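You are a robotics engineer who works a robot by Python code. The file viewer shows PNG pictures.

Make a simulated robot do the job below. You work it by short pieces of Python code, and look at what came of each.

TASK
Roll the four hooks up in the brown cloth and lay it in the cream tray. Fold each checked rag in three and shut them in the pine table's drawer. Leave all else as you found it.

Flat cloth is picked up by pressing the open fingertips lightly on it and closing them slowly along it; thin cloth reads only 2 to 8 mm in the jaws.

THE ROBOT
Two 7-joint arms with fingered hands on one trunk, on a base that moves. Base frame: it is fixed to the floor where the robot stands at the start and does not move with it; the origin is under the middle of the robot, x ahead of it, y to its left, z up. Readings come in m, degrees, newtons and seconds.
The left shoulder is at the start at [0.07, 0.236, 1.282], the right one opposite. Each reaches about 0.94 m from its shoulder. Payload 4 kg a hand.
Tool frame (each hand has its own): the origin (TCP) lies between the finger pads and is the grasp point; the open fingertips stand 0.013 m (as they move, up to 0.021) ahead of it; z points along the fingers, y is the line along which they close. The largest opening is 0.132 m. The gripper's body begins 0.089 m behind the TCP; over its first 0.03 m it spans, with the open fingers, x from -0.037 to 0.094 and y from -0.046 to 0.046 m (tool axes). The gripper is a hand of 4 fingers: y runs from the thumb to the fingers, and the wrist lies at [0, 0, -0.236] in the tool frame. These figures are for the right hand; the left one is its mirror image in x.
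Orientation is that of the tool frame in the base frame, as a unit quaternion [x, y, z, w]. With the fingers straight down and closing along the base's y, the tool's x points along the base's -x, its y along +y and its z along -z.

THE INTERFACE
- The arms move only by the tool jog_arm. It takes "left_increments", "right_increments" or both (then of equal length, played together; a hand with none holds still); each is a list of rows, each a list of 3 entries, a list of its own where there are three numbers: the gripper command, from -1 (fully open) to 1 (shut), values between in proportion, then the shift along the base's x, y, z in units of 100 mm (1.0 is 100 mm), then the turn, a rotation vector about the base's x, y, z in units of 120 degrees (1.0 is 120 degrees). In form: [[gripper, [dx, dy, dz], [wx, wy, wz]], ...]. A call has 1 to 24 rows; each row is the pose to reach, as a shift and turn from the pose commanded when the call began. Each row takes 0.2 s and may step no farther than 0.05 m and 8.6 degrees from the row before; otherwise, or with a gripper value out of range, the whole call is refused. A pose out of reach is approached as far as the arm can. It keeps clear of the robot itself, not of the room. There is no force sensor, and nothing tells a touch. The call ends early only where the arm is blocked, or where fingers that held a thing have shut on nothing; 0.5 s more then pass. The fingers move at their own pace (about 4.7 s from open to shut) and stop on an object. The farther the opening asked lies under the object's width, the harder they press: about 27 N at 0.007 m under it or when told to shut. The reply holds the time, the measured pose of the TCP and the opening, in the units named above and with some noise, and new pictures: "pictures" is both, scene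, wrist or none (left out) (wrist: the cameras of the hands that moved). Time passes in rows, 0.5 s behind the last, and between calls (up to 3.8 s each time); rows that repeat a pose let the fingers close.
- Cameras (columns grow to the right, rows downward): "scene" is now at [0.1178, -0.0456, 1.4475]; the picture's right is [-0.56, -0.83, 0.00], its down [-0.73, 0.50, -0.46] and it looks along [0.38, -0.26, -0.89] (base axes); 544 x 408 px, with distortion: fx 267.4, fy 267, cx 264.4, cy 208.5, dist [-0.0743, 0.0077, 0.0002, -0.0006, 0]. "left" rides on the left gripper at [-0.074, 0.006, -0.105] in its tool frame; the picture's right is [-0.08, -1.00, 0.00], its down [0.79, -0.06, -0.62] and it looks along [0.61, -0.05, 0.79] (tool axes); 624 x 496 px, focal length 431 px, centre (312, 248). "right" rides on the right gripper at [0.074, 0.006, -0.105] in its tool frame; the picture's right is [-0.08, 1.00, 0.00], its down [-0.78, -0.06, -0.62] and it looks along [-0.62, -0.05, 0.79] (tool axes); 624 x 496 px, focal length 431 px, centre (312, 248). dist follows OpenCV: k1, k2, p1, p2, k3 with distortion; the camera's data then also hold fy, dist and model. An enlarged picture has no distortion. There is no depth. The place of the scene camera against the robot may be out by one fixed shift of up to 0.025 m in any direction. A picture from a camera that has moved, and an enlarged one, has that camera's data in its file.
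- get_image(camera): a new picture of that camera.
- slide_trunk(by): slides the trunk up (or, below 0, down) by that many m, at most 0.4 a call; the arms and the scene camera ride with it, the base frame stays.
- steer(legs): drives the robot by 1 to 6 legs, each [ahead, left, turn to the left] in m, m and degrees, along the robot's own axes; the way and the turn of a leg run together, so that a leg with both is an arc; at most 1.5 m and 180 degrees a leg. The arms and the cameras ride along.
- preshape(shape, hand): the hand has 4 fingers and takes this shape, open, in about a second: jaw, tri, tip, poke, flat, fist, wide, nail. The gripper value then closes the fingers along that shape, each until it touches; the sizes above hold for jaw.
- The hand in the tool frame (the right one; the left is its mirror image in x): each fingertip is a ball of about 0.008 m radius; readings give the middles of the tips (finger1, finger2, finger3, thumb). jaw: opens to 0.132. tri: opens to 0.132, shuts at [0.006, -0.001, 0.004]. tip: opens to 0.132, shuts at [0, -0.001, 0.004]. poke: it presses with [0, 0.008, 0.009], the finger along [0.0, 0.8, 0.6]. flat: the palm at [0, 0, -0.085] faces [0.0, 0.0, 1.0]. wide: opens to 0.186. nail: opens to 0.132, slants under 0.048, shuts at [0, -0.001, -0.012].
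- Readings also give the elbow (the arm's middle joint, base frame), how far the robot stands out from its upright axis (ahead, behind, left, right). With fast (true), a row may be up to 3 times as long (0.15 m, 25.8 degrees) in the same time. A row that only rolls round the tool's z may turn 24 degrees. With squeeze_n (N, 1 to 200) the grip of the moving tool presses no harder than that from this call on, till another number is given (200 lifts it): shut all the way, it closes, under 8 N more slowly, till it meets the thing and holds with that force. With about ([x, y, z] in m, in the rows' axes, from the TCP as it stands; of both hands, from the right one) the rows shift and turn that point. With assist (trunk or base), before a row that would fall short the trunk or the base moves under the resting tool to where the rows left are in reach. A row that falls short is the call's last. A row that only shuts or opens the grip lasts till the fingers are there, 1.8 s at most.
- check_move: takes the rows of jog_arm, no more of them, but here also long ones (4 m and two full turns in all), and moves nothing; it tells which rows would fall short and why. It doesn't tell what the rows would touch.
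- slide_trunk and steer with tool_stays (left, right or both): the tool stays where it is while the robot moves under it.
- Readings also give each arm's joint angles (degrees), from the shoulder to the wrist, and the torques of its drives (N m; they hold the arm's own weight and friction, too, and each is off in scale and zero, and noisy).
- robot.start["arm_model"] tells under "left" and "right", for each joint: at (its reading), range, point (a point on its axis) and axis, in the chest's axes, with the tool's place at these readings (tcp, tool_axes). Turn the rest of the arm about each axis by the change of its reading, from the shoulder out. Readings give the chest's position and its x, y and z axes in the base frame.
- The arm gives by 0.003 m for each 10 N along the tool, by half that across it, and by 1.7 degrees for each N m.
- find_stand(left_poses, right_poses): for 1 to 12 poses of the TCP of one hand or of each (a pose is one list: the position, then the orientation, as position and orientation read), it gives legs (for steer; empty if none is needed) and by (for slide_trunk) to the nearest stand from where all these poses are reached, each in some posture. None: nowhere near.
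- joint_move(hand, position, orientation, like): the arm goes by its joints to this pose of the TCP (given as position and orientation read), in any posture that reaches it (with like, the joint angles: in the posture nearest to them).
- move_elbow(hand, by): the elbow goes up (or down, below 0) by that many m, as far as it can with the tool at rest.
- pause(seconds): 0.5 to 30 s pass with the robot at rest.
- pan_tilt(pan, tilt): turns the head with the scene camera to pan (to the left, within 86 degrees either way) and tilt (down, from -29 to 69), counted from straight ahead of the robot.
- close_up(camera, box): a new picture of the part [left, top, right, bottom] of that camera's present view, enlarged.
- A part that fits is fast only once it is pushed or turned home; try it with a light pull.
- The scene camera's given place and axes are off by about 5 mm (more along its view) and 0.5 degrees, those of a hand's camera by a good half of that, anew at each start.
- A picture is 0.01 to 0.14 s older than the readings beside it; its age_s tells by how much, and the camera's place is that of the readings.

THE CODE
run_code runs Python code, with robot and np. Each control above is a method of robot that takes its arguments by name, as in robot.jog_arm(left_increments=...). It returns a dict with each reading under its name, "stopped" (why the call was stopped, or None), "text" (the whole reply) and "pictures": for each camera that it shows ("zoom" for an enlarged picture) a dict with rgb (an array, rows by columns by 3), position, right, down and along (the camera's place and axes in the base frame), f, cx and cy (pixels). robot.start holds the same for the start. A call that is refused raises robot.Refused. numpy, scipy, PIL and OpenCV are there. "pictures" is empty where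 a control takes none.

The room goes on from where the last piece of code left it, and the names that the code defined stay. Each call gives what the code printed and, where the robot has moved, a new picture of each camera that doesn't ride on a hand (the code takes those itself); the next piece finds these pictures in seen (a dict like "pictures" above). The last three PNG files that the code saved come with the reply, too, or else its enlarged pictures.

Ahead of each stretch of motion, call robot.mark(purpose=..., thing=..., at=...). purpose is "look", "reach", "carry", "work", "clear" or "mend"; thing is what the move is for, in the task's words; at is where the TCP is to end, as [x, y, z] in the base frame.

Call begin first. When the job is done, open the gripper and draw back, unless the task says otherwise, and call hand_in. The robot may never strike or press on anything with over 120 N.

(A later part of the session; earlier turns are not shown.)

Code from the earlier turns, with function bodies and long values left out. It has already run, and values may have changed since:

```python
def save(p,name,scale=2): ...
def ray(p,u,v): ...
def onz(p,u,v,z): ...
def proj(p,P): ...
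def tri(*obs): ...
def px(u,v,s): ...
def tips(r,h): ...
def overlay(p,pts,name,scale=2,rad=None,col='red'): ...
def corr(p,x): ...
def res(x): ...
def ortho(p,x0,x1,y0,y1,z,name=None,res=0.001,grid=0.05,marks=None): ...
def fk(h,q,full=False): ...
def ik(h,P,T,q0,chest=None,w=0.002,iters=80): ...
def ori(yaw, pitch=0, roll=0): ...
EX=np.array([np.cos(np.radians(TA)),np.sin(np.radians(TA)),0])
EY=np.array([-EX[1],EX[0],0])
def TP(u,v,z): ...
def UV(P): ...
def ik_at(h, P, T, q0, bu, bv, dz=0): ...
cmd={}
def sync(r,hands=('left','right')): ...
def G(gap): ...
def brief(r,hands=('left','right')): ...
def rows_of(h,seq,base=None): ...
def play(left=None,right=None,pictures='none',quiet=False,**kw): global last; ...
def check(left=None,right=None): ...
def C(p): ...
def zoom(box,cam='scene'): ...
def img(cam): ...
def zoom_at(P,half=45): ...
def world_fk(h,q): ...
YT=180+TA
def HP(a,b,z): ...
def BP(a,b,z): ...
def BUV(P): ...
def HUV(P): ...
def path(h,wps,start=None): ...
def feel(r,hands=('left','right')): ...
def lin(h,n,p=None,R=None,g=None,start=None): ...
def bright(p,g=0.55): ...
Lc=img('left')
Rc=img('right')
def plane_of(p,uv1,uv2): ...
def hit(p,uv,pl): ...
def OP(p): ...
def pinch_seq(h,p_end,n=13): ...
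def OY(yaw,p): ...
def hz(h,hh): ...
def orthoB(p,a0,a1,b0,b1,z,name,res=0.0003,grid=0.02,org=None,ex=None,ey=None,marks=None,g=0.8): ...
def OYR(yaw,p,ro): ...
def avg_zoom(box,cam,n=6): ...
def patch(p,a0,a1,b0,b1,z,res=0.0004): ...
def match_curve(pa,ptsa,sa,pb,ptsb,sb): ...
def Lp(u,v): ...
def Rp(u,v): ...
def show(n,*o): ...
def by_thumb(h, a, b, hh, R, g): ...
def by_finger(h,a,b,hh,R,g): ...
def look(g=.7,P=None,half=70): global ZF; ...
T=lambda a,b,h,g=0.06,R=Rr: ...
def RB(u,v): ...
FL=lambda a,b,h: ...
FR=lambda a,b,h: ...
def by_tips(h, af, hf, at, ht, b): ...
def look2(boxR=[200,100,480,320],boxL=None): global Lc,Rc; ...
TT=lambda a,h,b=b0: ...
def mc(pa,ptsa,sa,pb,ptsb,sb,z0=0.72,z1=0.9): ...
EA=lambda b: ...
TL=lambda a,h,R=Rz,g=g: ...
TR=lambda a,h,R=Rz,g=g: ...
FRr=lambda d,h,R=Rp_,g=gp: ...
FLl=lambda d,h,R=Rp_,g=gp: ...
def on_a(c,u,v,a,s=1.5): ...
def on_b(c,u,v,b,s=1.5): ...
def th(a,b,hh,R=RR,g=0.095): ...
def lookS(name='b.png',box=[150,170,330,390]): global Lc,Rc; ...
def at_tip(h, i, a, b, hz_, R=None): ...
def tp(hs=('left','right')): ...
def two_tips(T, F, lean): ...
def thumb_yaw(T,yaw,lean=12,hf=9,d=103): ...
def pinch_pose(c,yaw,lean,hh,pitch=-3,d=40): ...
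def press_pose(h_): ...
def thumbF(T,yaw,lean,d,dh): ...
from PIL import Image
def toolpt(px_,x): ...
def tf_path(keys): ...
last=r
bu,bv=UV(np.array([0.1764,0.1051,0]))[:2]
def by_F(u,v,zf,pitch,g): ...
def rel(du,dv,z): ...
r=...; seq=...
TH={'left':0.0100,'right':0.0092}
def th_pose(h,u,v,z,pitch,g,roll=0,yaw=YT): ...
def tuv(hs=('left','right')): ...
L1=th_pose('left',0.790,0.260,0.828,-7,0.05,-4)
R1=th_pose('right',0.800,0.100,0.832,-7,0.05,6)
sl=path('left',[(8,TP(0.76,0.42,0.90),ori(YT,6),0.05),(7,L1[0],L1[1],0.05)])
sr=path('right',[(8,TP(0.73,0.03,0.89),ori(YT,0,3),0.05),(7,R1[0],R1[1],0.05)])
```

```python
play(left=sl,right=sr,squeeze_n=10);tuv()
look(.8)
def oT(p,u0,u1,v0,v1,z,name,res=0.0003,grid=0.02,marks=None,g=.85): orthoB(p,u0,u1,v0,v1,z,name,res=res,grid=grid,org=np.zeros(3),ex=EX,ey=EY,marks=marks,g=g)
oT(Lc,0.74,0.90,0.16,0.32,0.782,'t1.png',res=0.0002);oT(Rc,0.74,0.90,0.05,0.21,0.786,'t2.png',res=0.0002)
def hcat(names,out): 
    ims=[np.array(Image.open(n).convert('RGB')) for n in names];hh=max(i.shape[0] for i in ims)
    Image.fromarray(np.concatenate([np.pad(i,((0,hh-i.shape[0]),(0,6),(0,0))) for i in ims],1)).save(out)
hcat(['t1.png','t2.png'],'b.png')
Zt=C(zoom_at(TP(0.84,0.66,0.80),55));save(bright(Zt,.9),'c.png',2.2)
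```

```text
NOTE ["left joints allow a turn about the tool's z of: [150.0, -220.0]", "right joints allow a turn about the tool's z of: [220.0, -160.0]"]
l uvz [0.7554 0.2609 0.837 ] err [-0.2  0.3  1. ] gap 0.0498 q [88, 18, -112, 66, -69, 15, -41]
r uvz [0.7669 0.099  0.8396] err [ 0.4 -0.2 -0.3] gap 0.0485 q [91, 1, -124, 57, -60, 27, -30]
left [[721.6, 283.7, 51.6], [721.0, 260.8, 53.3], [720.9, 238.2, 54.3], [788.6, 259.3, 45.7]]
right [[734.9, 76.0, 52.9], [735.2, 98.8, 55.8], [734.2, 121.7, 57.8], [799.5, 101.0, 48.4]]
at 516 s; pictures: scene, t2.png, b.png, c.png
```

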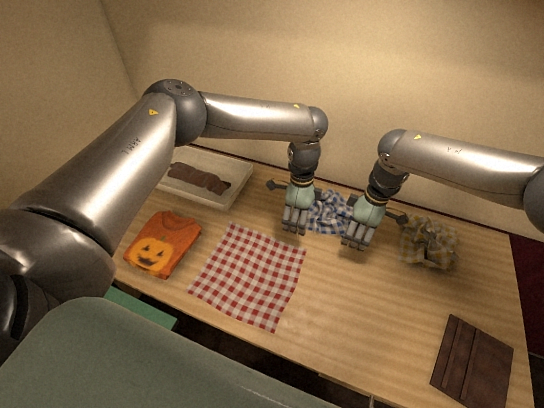

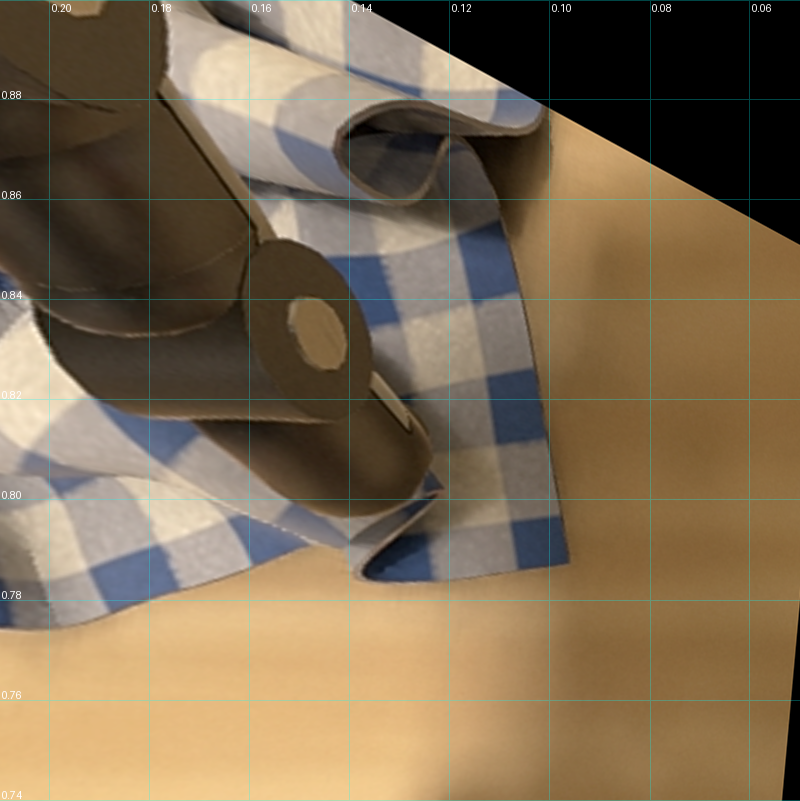

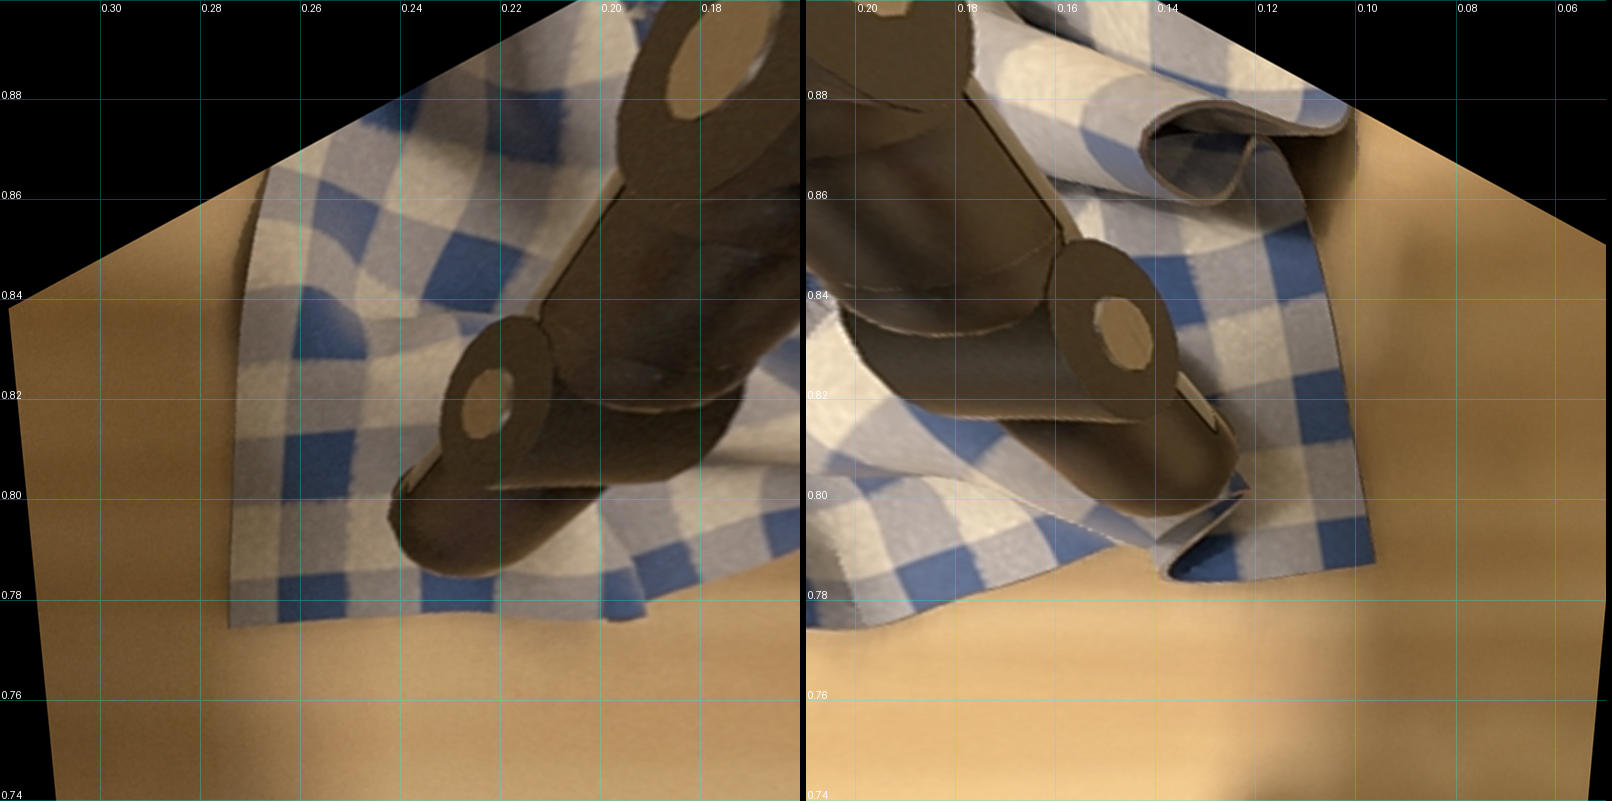

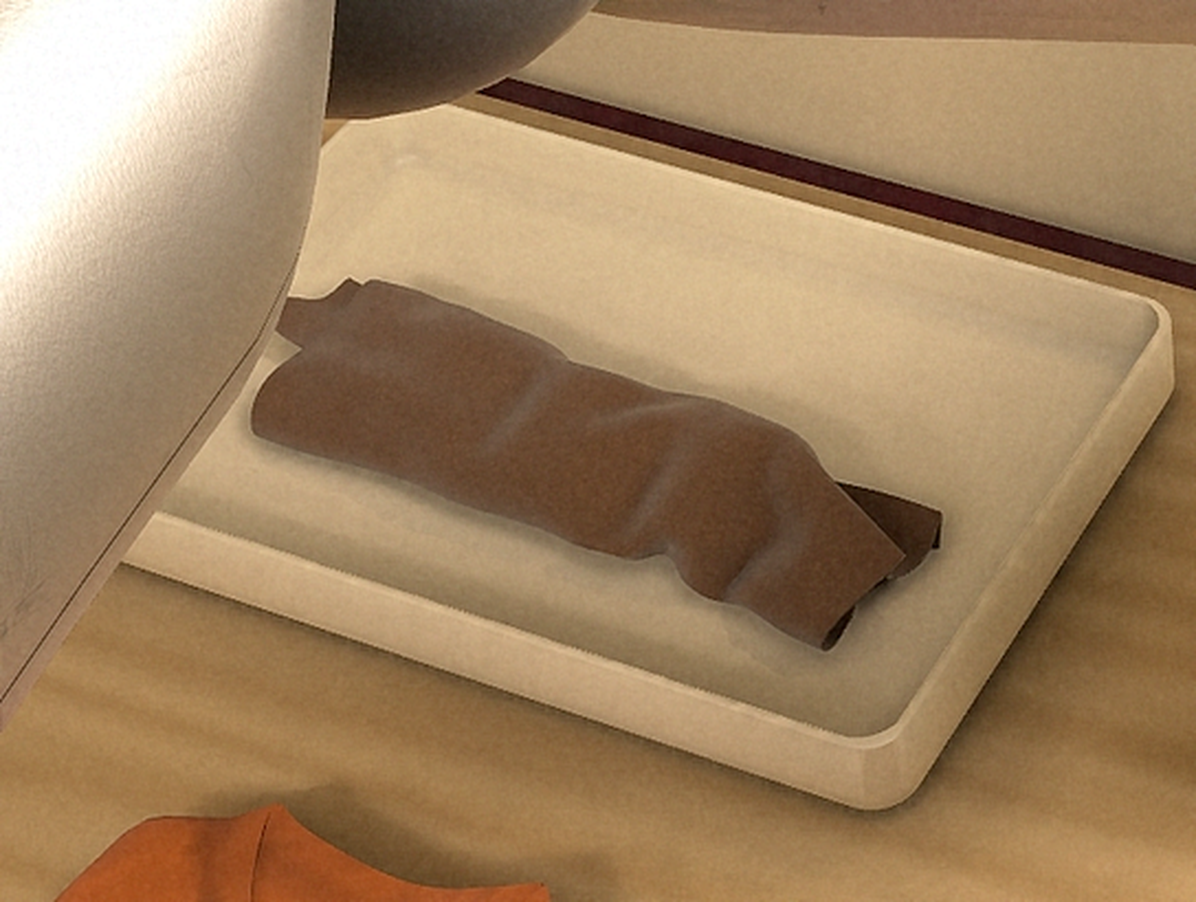

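```python
L2=th_pose('left',0.788,0.262,0.783+0.0045,-7,0.05,-4);R2=th_pose('right',0.797,0.1025,0.783+0.009,-7,0.05,6)
sl=path('left',[(4,L2[0]+[0,0,0.007],None,None),(2,L2[0],None,None)])
sr=path('right',[(4,R2[0]+[0,0,0.007]-0.003*EY,None,None),(2,R2[0],None,None)])
play(left=sl,right=sr);tuv();feel(last)
look(.8)
```

```text
NOTE ["left joints allow a turn about the tool's z of: [150.0, -230.0]", "right joints allow a turn about the tool's z of: [230.0, -160.0]"]
l uvz [0.7544 0.2625 0.7967] err [ 0.7 -0.2  1.2] gap 0.0493 q [84, 17, -114, 62, -66, 14, -42]
r uvz [0.7644 0.1021 0.7997] err [ 0.9  0.3 -0.2] gap 0.0485 q [86, -1, -125, 52, -57, 27, -31]
left [[720.5, 285.3, 11.2], [719.9, 262.4, 12.9], [719.9, 239.8, 13.9], [787.5, 261.0, 5.5]]
right [[732.4, 79.0, 13.0], [732.7, 101.9, 15.9], [731.7, 124.8, 17.9], [797.0, 104.0, 8.5]]
l tq [20.92, 0.89, 6.38, -0.08, -0.19, -0.08, -0.09] tips [[33.5, 4.8], [34.1, 4.9], [34.1, 5.5], [-33.9, 4.3]]
r tq [26.07, 0.19, 5.5, -2.25, 0.02, 0.18, 0.02] tips [[31.7, 5.2], [31.4, 4.6], [32.2, 5.1], [-33.4, 4.3]]
at 517 s; pictures: scene, a.png
```

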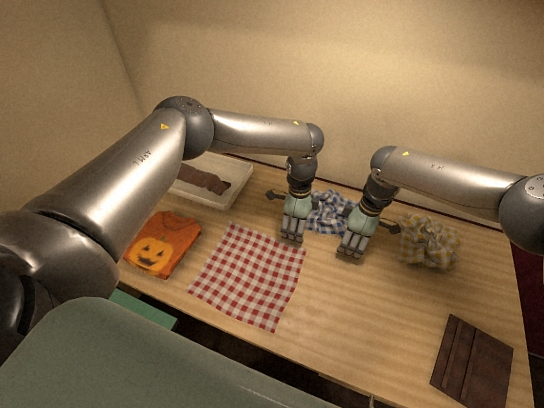

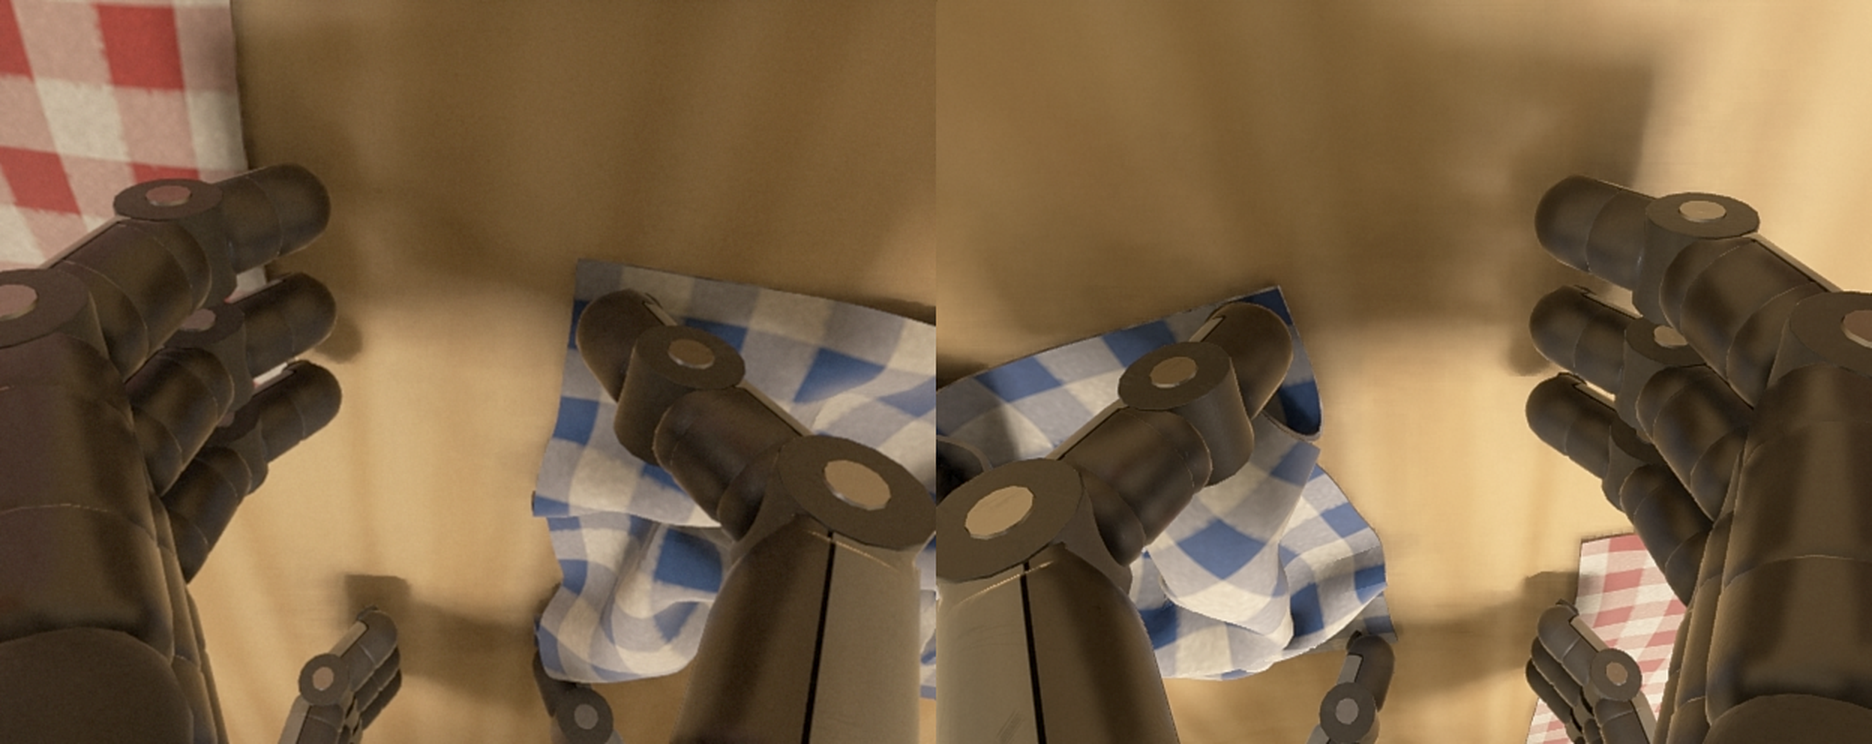

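```python
def dz(h,d): return lin(h,1,cmd[h][0]+[0,0,d])
play(left=dz('left',-0.0025),right=dz('right',-0.0025));tuv();feel(last)
```

```text
NOTE ["left joints allow a turn about the tool's z of: [150.0, -230.0]", "right joints allow a turn about the tool's z of: [240.0, -160.0]"]
l uvz [0.754  0.2625 0.7962] err [ 0.3 -0.1  3.2] gap 0.05 q [83, 17, -114, 62, -65, 13, -42]
r uvz [0.7644 0.1021 0.7993] err [0.9 0.3 1.9] gap 0.049 q [86, -1, -125, 52, -57, 26, -31]
left [[720.2, 285.4, 10.5], [719.5, 262.5, 12.2], [719.5, 239.9, 13.2], [787.2, 261.0, 5.2]]
right [[732.4, 79.1, 12.5], [732.7, 101.9, 15.4], [731.7, 124.8, 17.4], [797.4, 103.3, 8.4]]
l tq [18.84, 1.2, 5.24, -0.19, -0.28, -0.07, -0.08] tips [[33.5, 4.8], [34.1, 4.9], [34.1, 5.5], [-33.9, 4.3]]
r tq [23.67, -0.68, 4.82, -2.2, 0.0, 0.17, -0.01] tips [[31.7, 5.2], [31.4, 4.6], [32.2, 5.1], [-33.7, 4.0]]
at 518 s; pictures: scene
```

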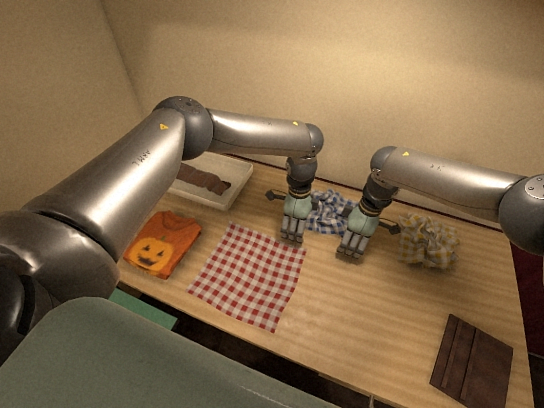

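```python
robot.mark(purpose='work',thing='the blue checked rag (drawing it out flat)',at=th_pose('left',0.442,0.143,0.786,-9,0.05,0)[0].tolist())
zl,zr=0.783+0.0025,0.783+0.0068
def W(h,n,u,v,z,pitch=-9,roll=0,g=0.05):
    p,R,g=th_pose(h,u,v,z,pitch,g,roll);return (n,p,R,g)
sl=path('left',[W('left',7,0.776,0.236,zl,-9,-3),W('left',6,0.722,0.176,zl,-9,-1),W('left',6,0.62,0.147,zl)])
sr=path('right',[W('right',7,0.778,0.016,zr,-9,4),W('right',6,0.722,-0.054,zr+0.0004,-9,2),W('right',6,0.62,-0.086,zr+0.001)])
sl2=path('left',[W('left',9,0.442,0.143,zl)],start=sl[-1]);sr2=path('right',[W('right',9,0.442,-0.090,zr+0.002)],start=sr[-1])
check(left=sl+sl2,right=sr+sr2)
play(left=sl,right=sr);tuv();feel(last)
look(.8,TP(0.72,0.05,0.783),90)
```

```text
every row is in reach
left fingertips at the last pose, as now bent (base frame): [[0.389, 0.129, 0.795], [0.386, 0.106, 0.795], [0.384, 0.084, 0.795], [0.453, 0.1, 0.785]]
right fingertips at the last pose, as now bent (base frame): [[0.364, -0.149, 0.801], [0.366, -0.127, 0.801], [0.369, -0.104, 0.801], [0.432, -0.133, 0.792]]
NOTE ["left joints allow a turn about the tool's z of: [180.0, -180.0]", "right joints allow a turn about the tool's z of: [200.0, -150.0]"]
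l uvz [0.5872 0.1462 0.7978] err [ 1.1 -0.9  3.1] gap 0.0512 q [80, 12, -108, 92, -71, -2, -11]
r uvz [ 0.5884 -0.0864  0.8015] err [ 1.6 -0.5  1.6] gap 0.0493 q [91, 37, -125, 106, -60, 0, -23]
left [[553.4, 169.2, 15.0], [552.8, 146.2, 15.0], [552.7, 123.6, 14.6], [622.4, 146.0, 5.4]]
right [[556.4, -109.7, 17.8], [556.7, -86.7, 18.5], [555.7, -63.7, 18.2], [620.9, -86.2, 9.5]]
l tq [15.22, -0.58, 6.14, 1.95, -0.32, 0.56, -0.15] tips [[33.5, 4.8], [34.1, 4.9], [34.1, 5.5], [-36.2, 4.0]]
r tq [17.9, 0.51, 5.65, 0.69, -0.31, 0.63, 0.05] tips [[31.7, 5.2], [31.4, 4.6], [32.2, 5.1], [-33.4, 4.2]]
at 522 s; pictures: scene, a.png, c.png
```

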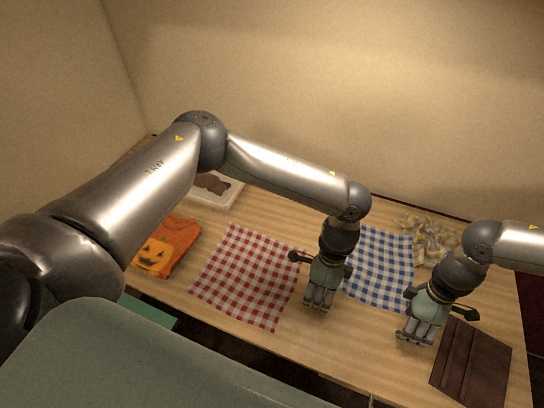

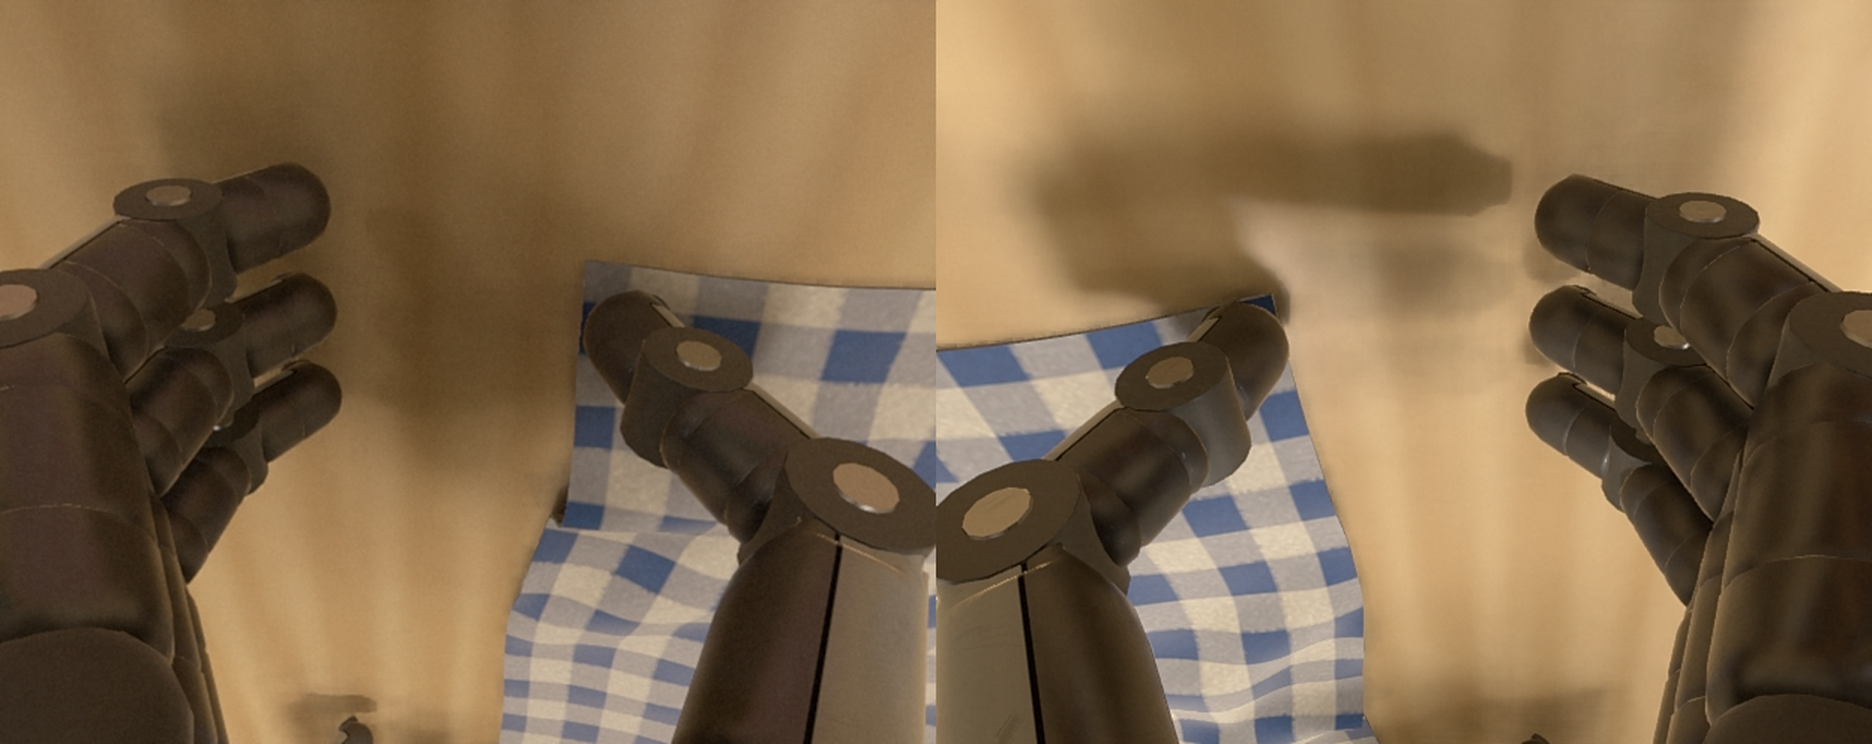

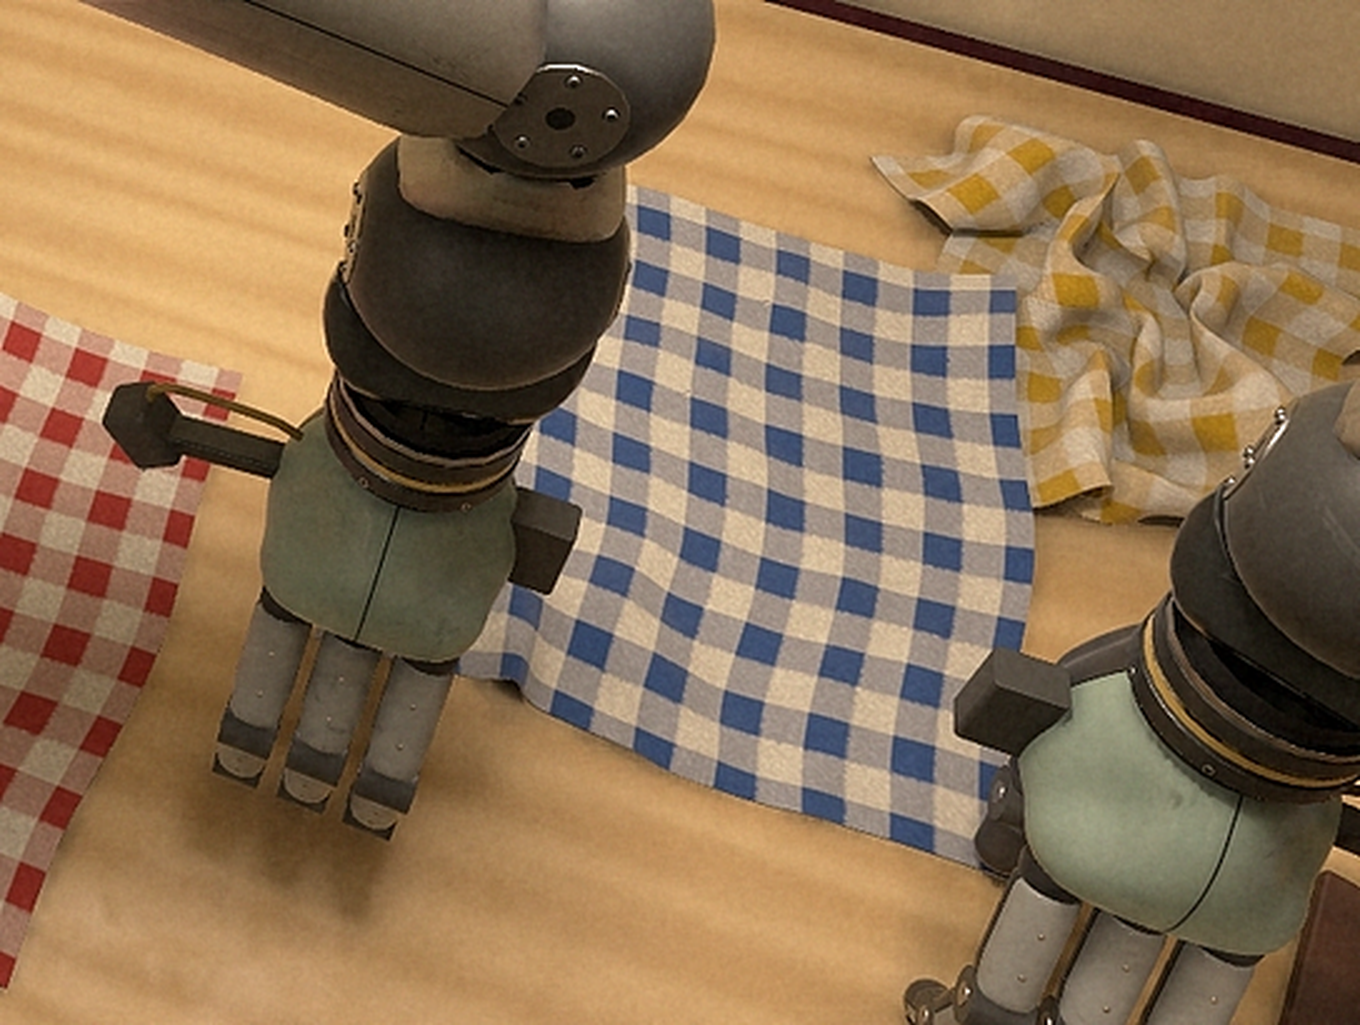

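```python
sl=path('left',[W('left',4,0.55,0.152,zl+0.0003),W('left',6,0.444,0.153,zl+0.0003)])
sr=path('right',[W('right',4,0.55,-0.089,zr+0.0014),W('right',6,0.444,-0.089,zr+0.002)])
play(left=sl,right=sr);tuv()
robot.mark(purpose='clear',thing='the blue checked rag',at=TP(0.40,0.15,0.88).tolist())
sl=path('left',[(2,cmd['left'][0]+[0,0,0.015],None,None),(3,TP(0.405,0.165,0.875),ori(YT,0),None)])
sr=path('right',[(2,cmd['right'][0]+[0,0,0.015],None,None),(3,TP(0.405,-0.10,0.875),ori(YT,0),None)])
play(left=sl,right=sr)
look(.7)
Zy=C(zoom_at(TP(0.87,-0.125,0.79),48));save(bright(Zy,.9),'c.png',2.2)
```

```text
NOTE ["left joints allow a turn about the tool's z of: [200.0, -150.0]", "right joints allow a turn about the tool's z of: [180.0, -160.0]"]
l uvz [0.4107 0.1523 0.7983] err [ 0.6 -0.8  3.3] gap 0.0512 q [77, 11, -114, 121, -70, -17, 18]
r uvz [ 0.4119 -0.0907  0.8027] err [ 0.9 -1.8  1.8] gap 0.0485 q [82, 47, -124, 135, -64, -23, -7]
left [[376.9, 175.4, 15.6], [376.2, 152.4, 15.5], [376.1, 129.8, 14.9], [446.0, 153.1, 6.8]]
right [[379.9, -113.9, 19.1], [380.2, -90.9, 19.7], [379.3, -67.9, 19.3], [445.7, -90.2, 10.4]]
NOTE ['right hand out of reach, approached as far as the arm can: row 4 (row 4: joint 4 at its end (1 is at the shoulder); short by 0.011 m and 1.0 degrees)', "left joints allow a turn about the tool's z of: [210.0, -140.0]", "right joints allow a turn about the tool's z of: [170.0, -170.0]"]
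l uvz [0.407  0.1611 0.8562] err [  1.6  -4.1 -18.8] gap 0.0503 q [90, 7, -116, 133, -69, -15, 33]
r uvz [ 0.4087 -0.0946  0.8469] err [  4.2   5.  -28.1] gap 0.0493 q [75, 52, -108, 144, -79, -25, 1]
at 527 s; pictures: scene, a.png, c.png
```

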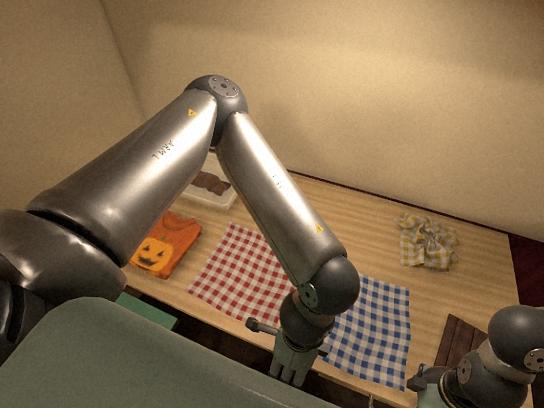

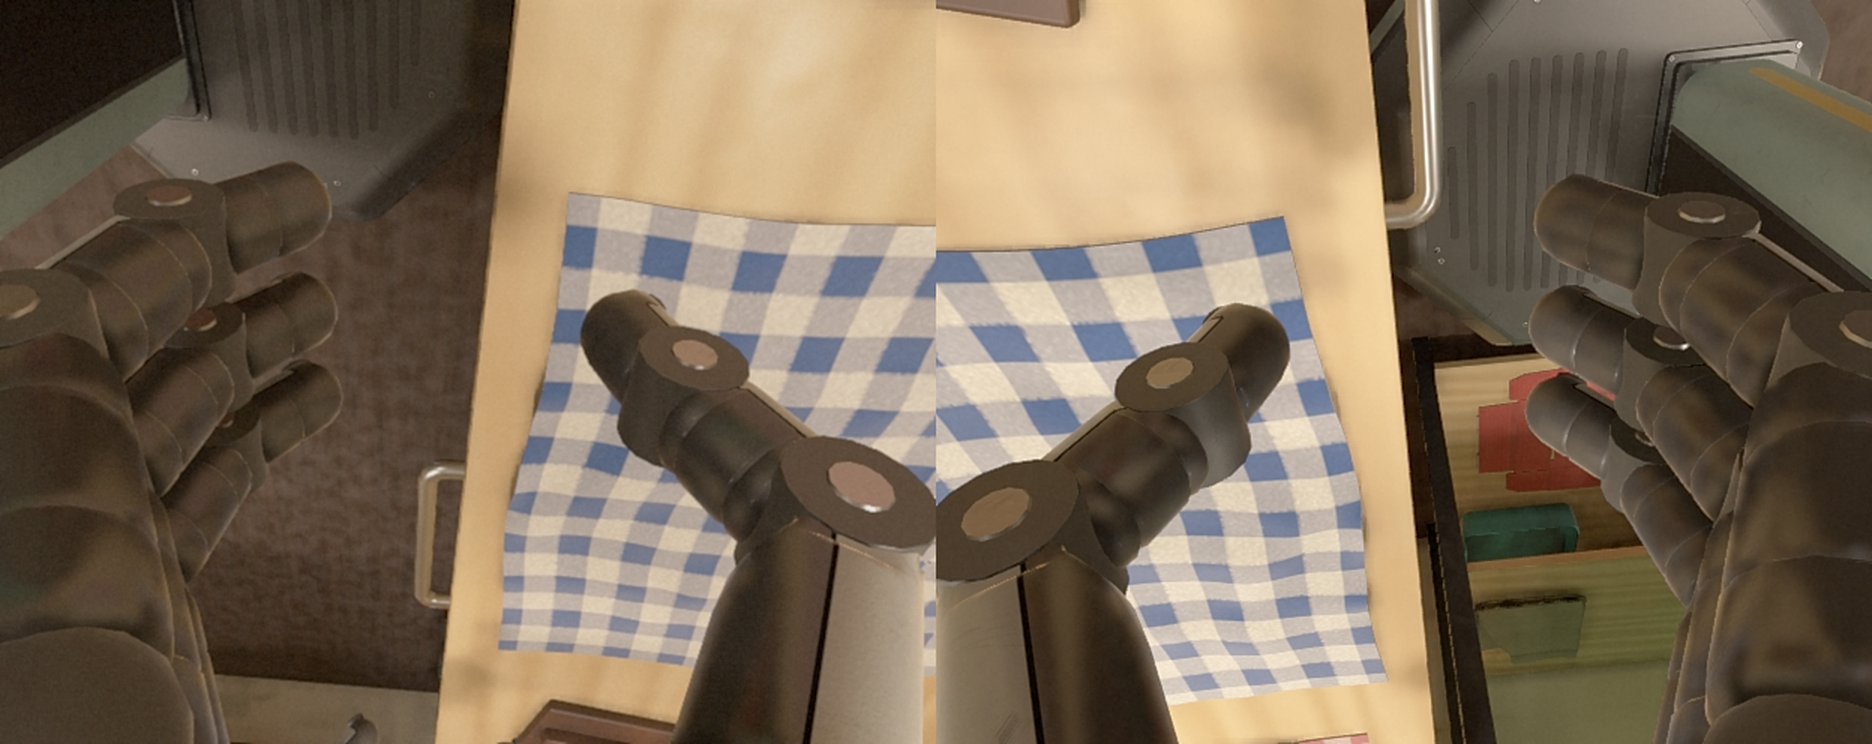

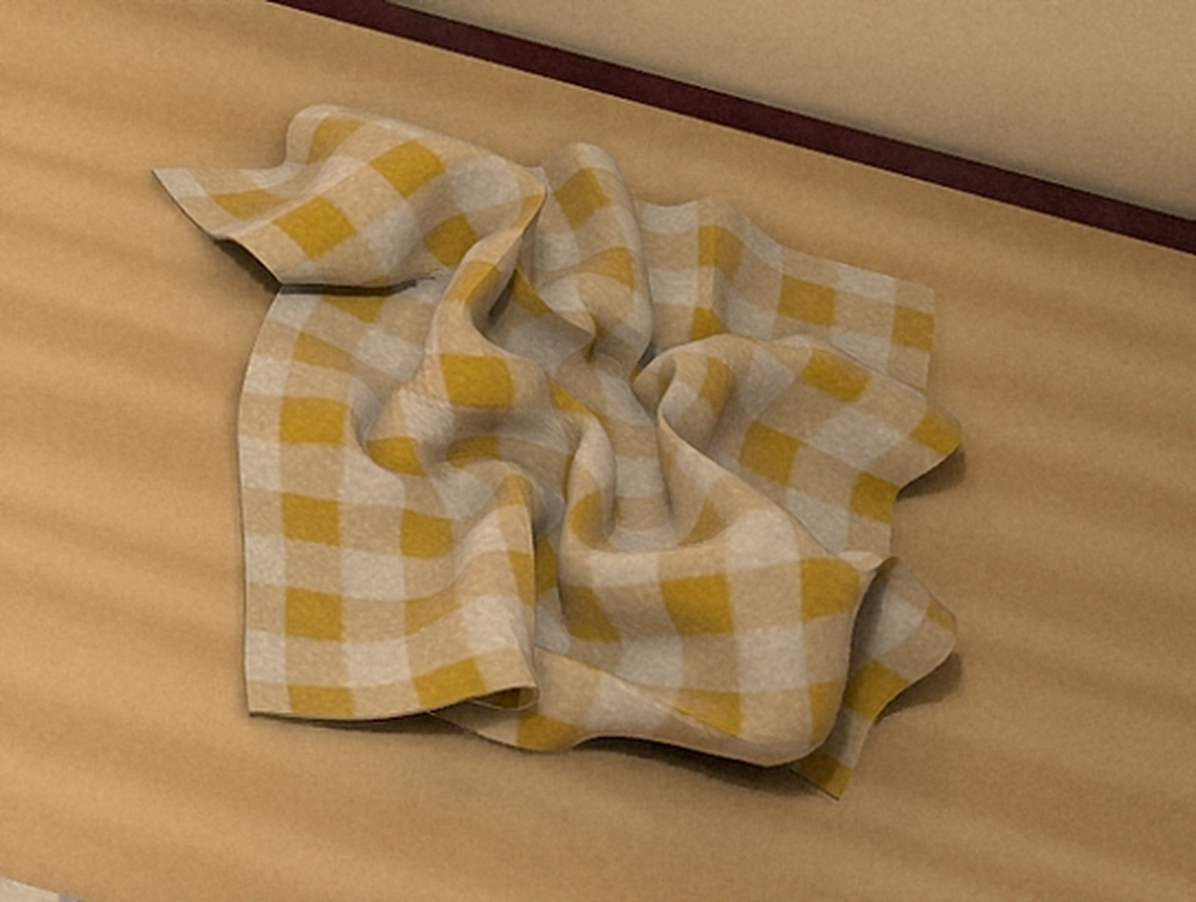

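```python
sync(last)
X,er=tri((Lc,428/1.5,476/1.5),(Rc,(1424-936)/1.5,207/1.5));print('left bend',np.round(UV(X)*1000),er)
for q in [(428,598),(424,540)]: print(np.round(UV(onz(Lc,q[0]/1.5,q[1]/1.5,X[2]))*1000))
for q in [(1428,100),(1420,10),(1390,212)]: print(np.round(UV(onz(Rc,(q[0]-936)/1.5,q[1]/1.5,X[2]))*1000))
robot.mark(purpose='look',thing='the floor behind the robot',at=last['right_position'])
r=robot.pan_tilt(pan=-86,tilt=55);S1=r['pictures']['scene']
Image.fromarray(bright(S1,.6)['rgb']).resize((1088,816)).save('a.png')
for q in [(500,100),(540,200),(540,300),(450,250),(400,50)]: print(q,np.round(UV(onz(S1,*q,0.0)),2))
```

```text
left bend [391. -54. 695.] [0.0002, 0.0002]
[ 396. -183.  695.]
[ 391. -116.  695.]
[387. -98. 695.]
[ 389. -128.  695.]
[406. -54. 695.]
(500, 100) [-2.05 -2.54  0.  ]
(540, 200) [-1.75 -1.21  0.  ]
(540, 300) [-1.35 -0.45  0.  ]
(450, 250) [-0.88 -0.75  0.  ]
(400, 50) [-1.21 -3.5   0.  ]
at 529 s; pictures: scene, a.png
```

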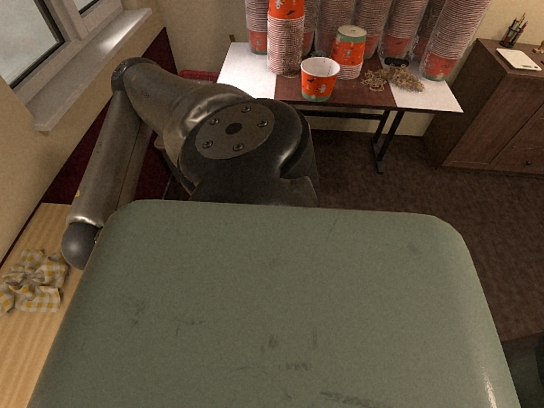

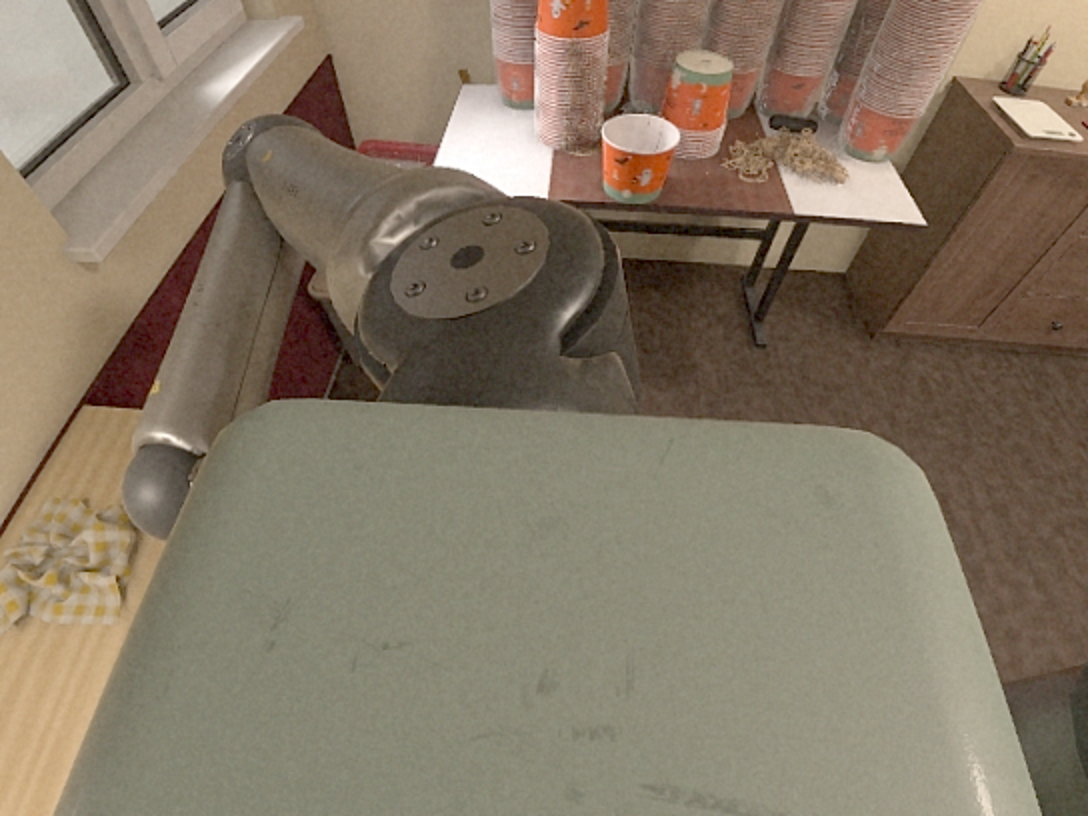

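```python
robot.mark(purpose='reach',thing="handle of the pine table's drawer",at=TP(0.388,-0.118,0.695).tolist())
r=robot.pan_tilt(pan=-3,tilt=58)
r=robot.steer(legs=[[-0.305,-0.172,0]]);last=r;sync(r);print(r['stopped'])
def base():
    global bu,bv
    x,y,hd=last['robot x, y, heading'];bu,bv=UV(np.array([x,y,0]))[:2];print('base',round(bu,3),round(bv,3),hd)
base();print(r['text'][-400:])
S=C(r['pictures']['scene'])
Zh=C(zoom_at(TP(0.40,-0.118,0.73),75));save(bright(Zh,.8),'c.png',2.5)
```

```text
None
base -0.13 -0.052 -5.9
 0.6]
right_joint torques: [12.92, 1.91, 5.76, 1.87, 0.02, 0.2, -0.01]
right_elbow: [0.106, -0.5571, 1.2119]
trunk travel left (down, up): [-0.761, 0.179]
robot x, y, heading: [-0.1345, -0.0394, -5.9]
stands out: [0.49, 0.29, 0.33, 0.57]
chest position: [-0.1339, -0.0389, 1.2814]
chest axes: [[0.9946, -0.1036, -0.0021], [0.1036, 0.9946, 0.0016], [0.0019, -0.0018, 1.0]]
head pan, tilt: [-3.0, 58.1]
at 534 s; pictures: scene, c.png
```

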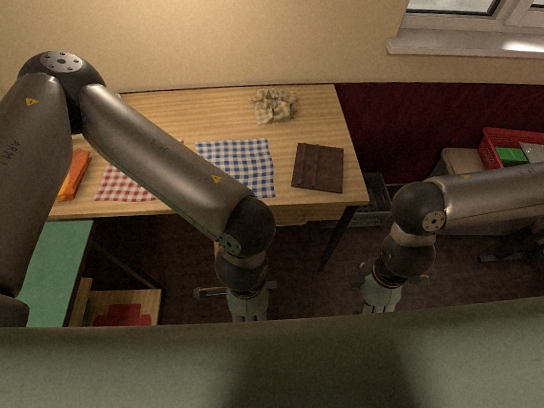

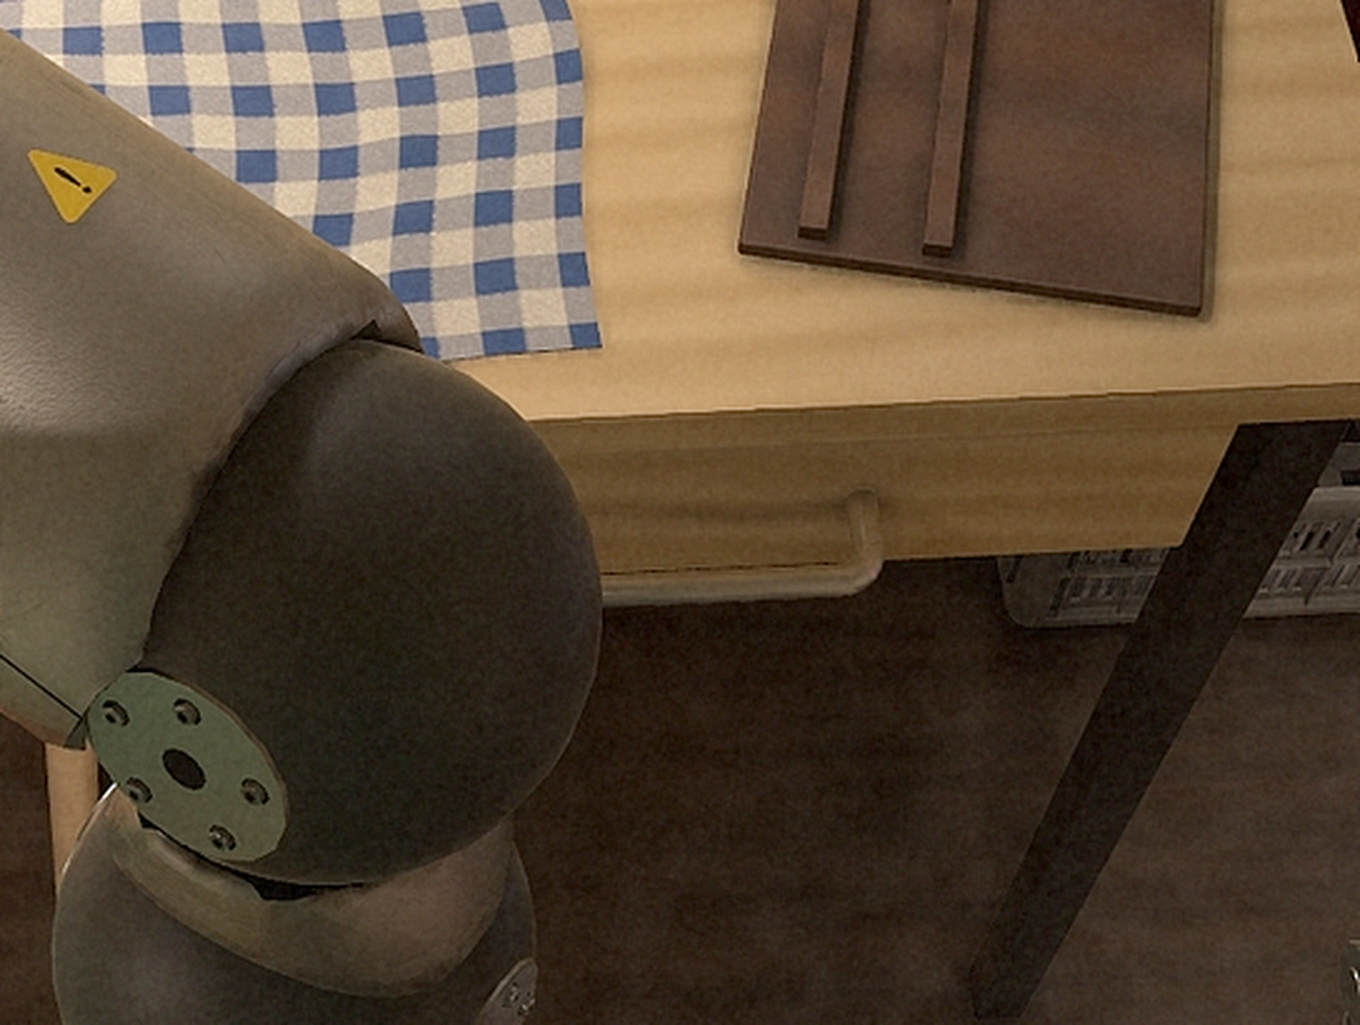

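```python
for nm,q,z in [('post base',(863,497),0.695),('bend',(862,578),0.695),('bar',(650,590),0.695),('edge',(900,405),0.783),('edge',(1300,385),0.783)]:
    print(nm,np.round(UV(onz(Zh,*px(*q,2.5),z))*1000))
def on_u(p,q,u_):
    o,d=ray(p,*q);t=(u_-o@EX)/(d@EX);return np.round(UV(o+d*t)*1000)
print('front bottom',on_u(Zh,px(1000,556,2.5),0.428),on_u(Zh,px(1180,547,2.5),0.428),'front top',on_u(Zh,px(1000,437,2.5),0.409))
for p in (55,65,75):
    s=path('right',[(8,TP(0.25,-0.19,0.78),ori(YT,p/2),0.04),(8,TP(0.388,-0.118,0.695),ori(YT,p),0.03),(8,TP(0.10,-0.118,0.695),None,0.0)])
    print(p);check(right=s)
```

```text
post base [ 422. -192.  695.]
bend [ 388. -187.  695.]
bar [ 388. -110.  695.]
edge [ 407. -192.  783.]
edge [ 407. -328.  783.]
front bottom [ 428. -255.  631.] [ 428. -327.  631.] front top [ 409. -231.  755.]
55
every row is in reach
right fingertips at the last pose, as now bent (base frame): [[0.072, -0.148, 0.666], [0.075, -0.125, 0.666], [0.077, -0.102, 0.666], [0.111, -0.129, 0.721]]
65
right hand would fall short: row 23, 24 (row 23: the arm would meet the robot's body; short by 0.023 m and 0.0 degrees; no clear posture reaches the last pose from here; it does with the base 0.0 m ahead and 0.1 to the left; it does with the tool turned by [1.0, 15.0, 0.0] degrees about the base axes; with assist the robot looks for a place from which the rows are in reach)
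right fingertips at the last pose, as now bent (base frame): [[0.078, -0.148, 0.664], [0.08, -0.126, 0.664], [0.082, -0.103, 0.664], [0.106, -0.128, 0.725]]
75
right hand would fall short: row 13, 14, 15, 16, 17, 21, 22, 23, 24 (row 13: joint 3 at its end (1 is at the shoulder); short by 0.005 m and 1.0 degrees; no clear posture reaches the last pose from here; it does with the base -0.071 m ahead and 0.071 to the left; it does with the tool turned by [3.0, 30.0, 0.0] degrees about the base axes; with assist the robot looks for a place from which the rows are in reach)
right fingertips at the last pose, as now bent (base frame): [[0.083, -0.149, 0.663], [0.086, -0.126, 0.663], [0.088, -0.103, 0.663], [0.101, -0.128, 0.727]]
at 534 s; pictures: scene
```

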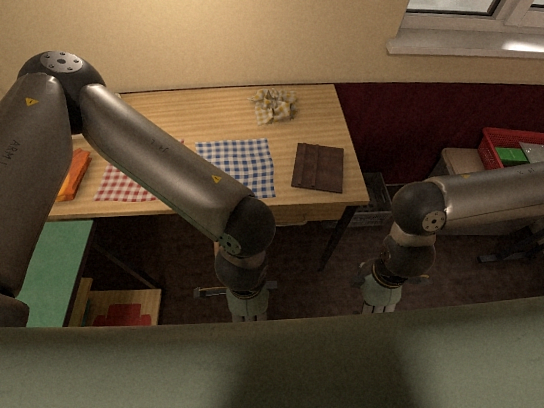

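```python
RD=ori(YT,57)
sr=path('right',[(6,TP(0.23,-0.20,0.785),ori(YT,28),0.04),(7,TP(0.388,-0.119,0.695)-0.034*RD[:,2],RD,0.032)])
sl=path('left',[(6,TP(0.30,0.08,0.875),ori(YT,0),0.05),(7,TP(0.505,0.135,0.87),ori(YT,0),0.05)])
check(left=sl,right=sr)
play(left=sl,right=sr)
look(.6,TP(0.40,-0.118,0.73),75)
```

```text
every row is in reach
left fingertips at the last pose, as now bent (base frame): [[0.485, 0.112, 0.865], [0.483, 0.09, 0.865], [0.481, 0.067, 0.865], [0.552, 0.083, 0.866]]
right fingertips at the last pose, as now bent (base frame): [[0.332, -0.174, 0.684], [0.334, -0.151, 0.684], [0.336, -0.129, 0.684], [0.368, -0.155, 0.741]]
NOTE ["left joints allow a turn about the tool's z of: [140.0, -220.0]", "right joints allow a turn about the tool's z of: [360.0, -190.0]"]
l uvz [0.5058 0.1371 0.87  ] err [1. 2. 0.] gap 0.0503 q [96, 19, -123, 68, -62, 17, -39]
r uvz [ 0.3603 -0.1183  0.7135] err [ 0.8  0.6 -0. ] gap 0.032 q [69, 2, -144, 94, -36, -81, -1]
at 538 s; pictures: scene, a.png, c.png
```

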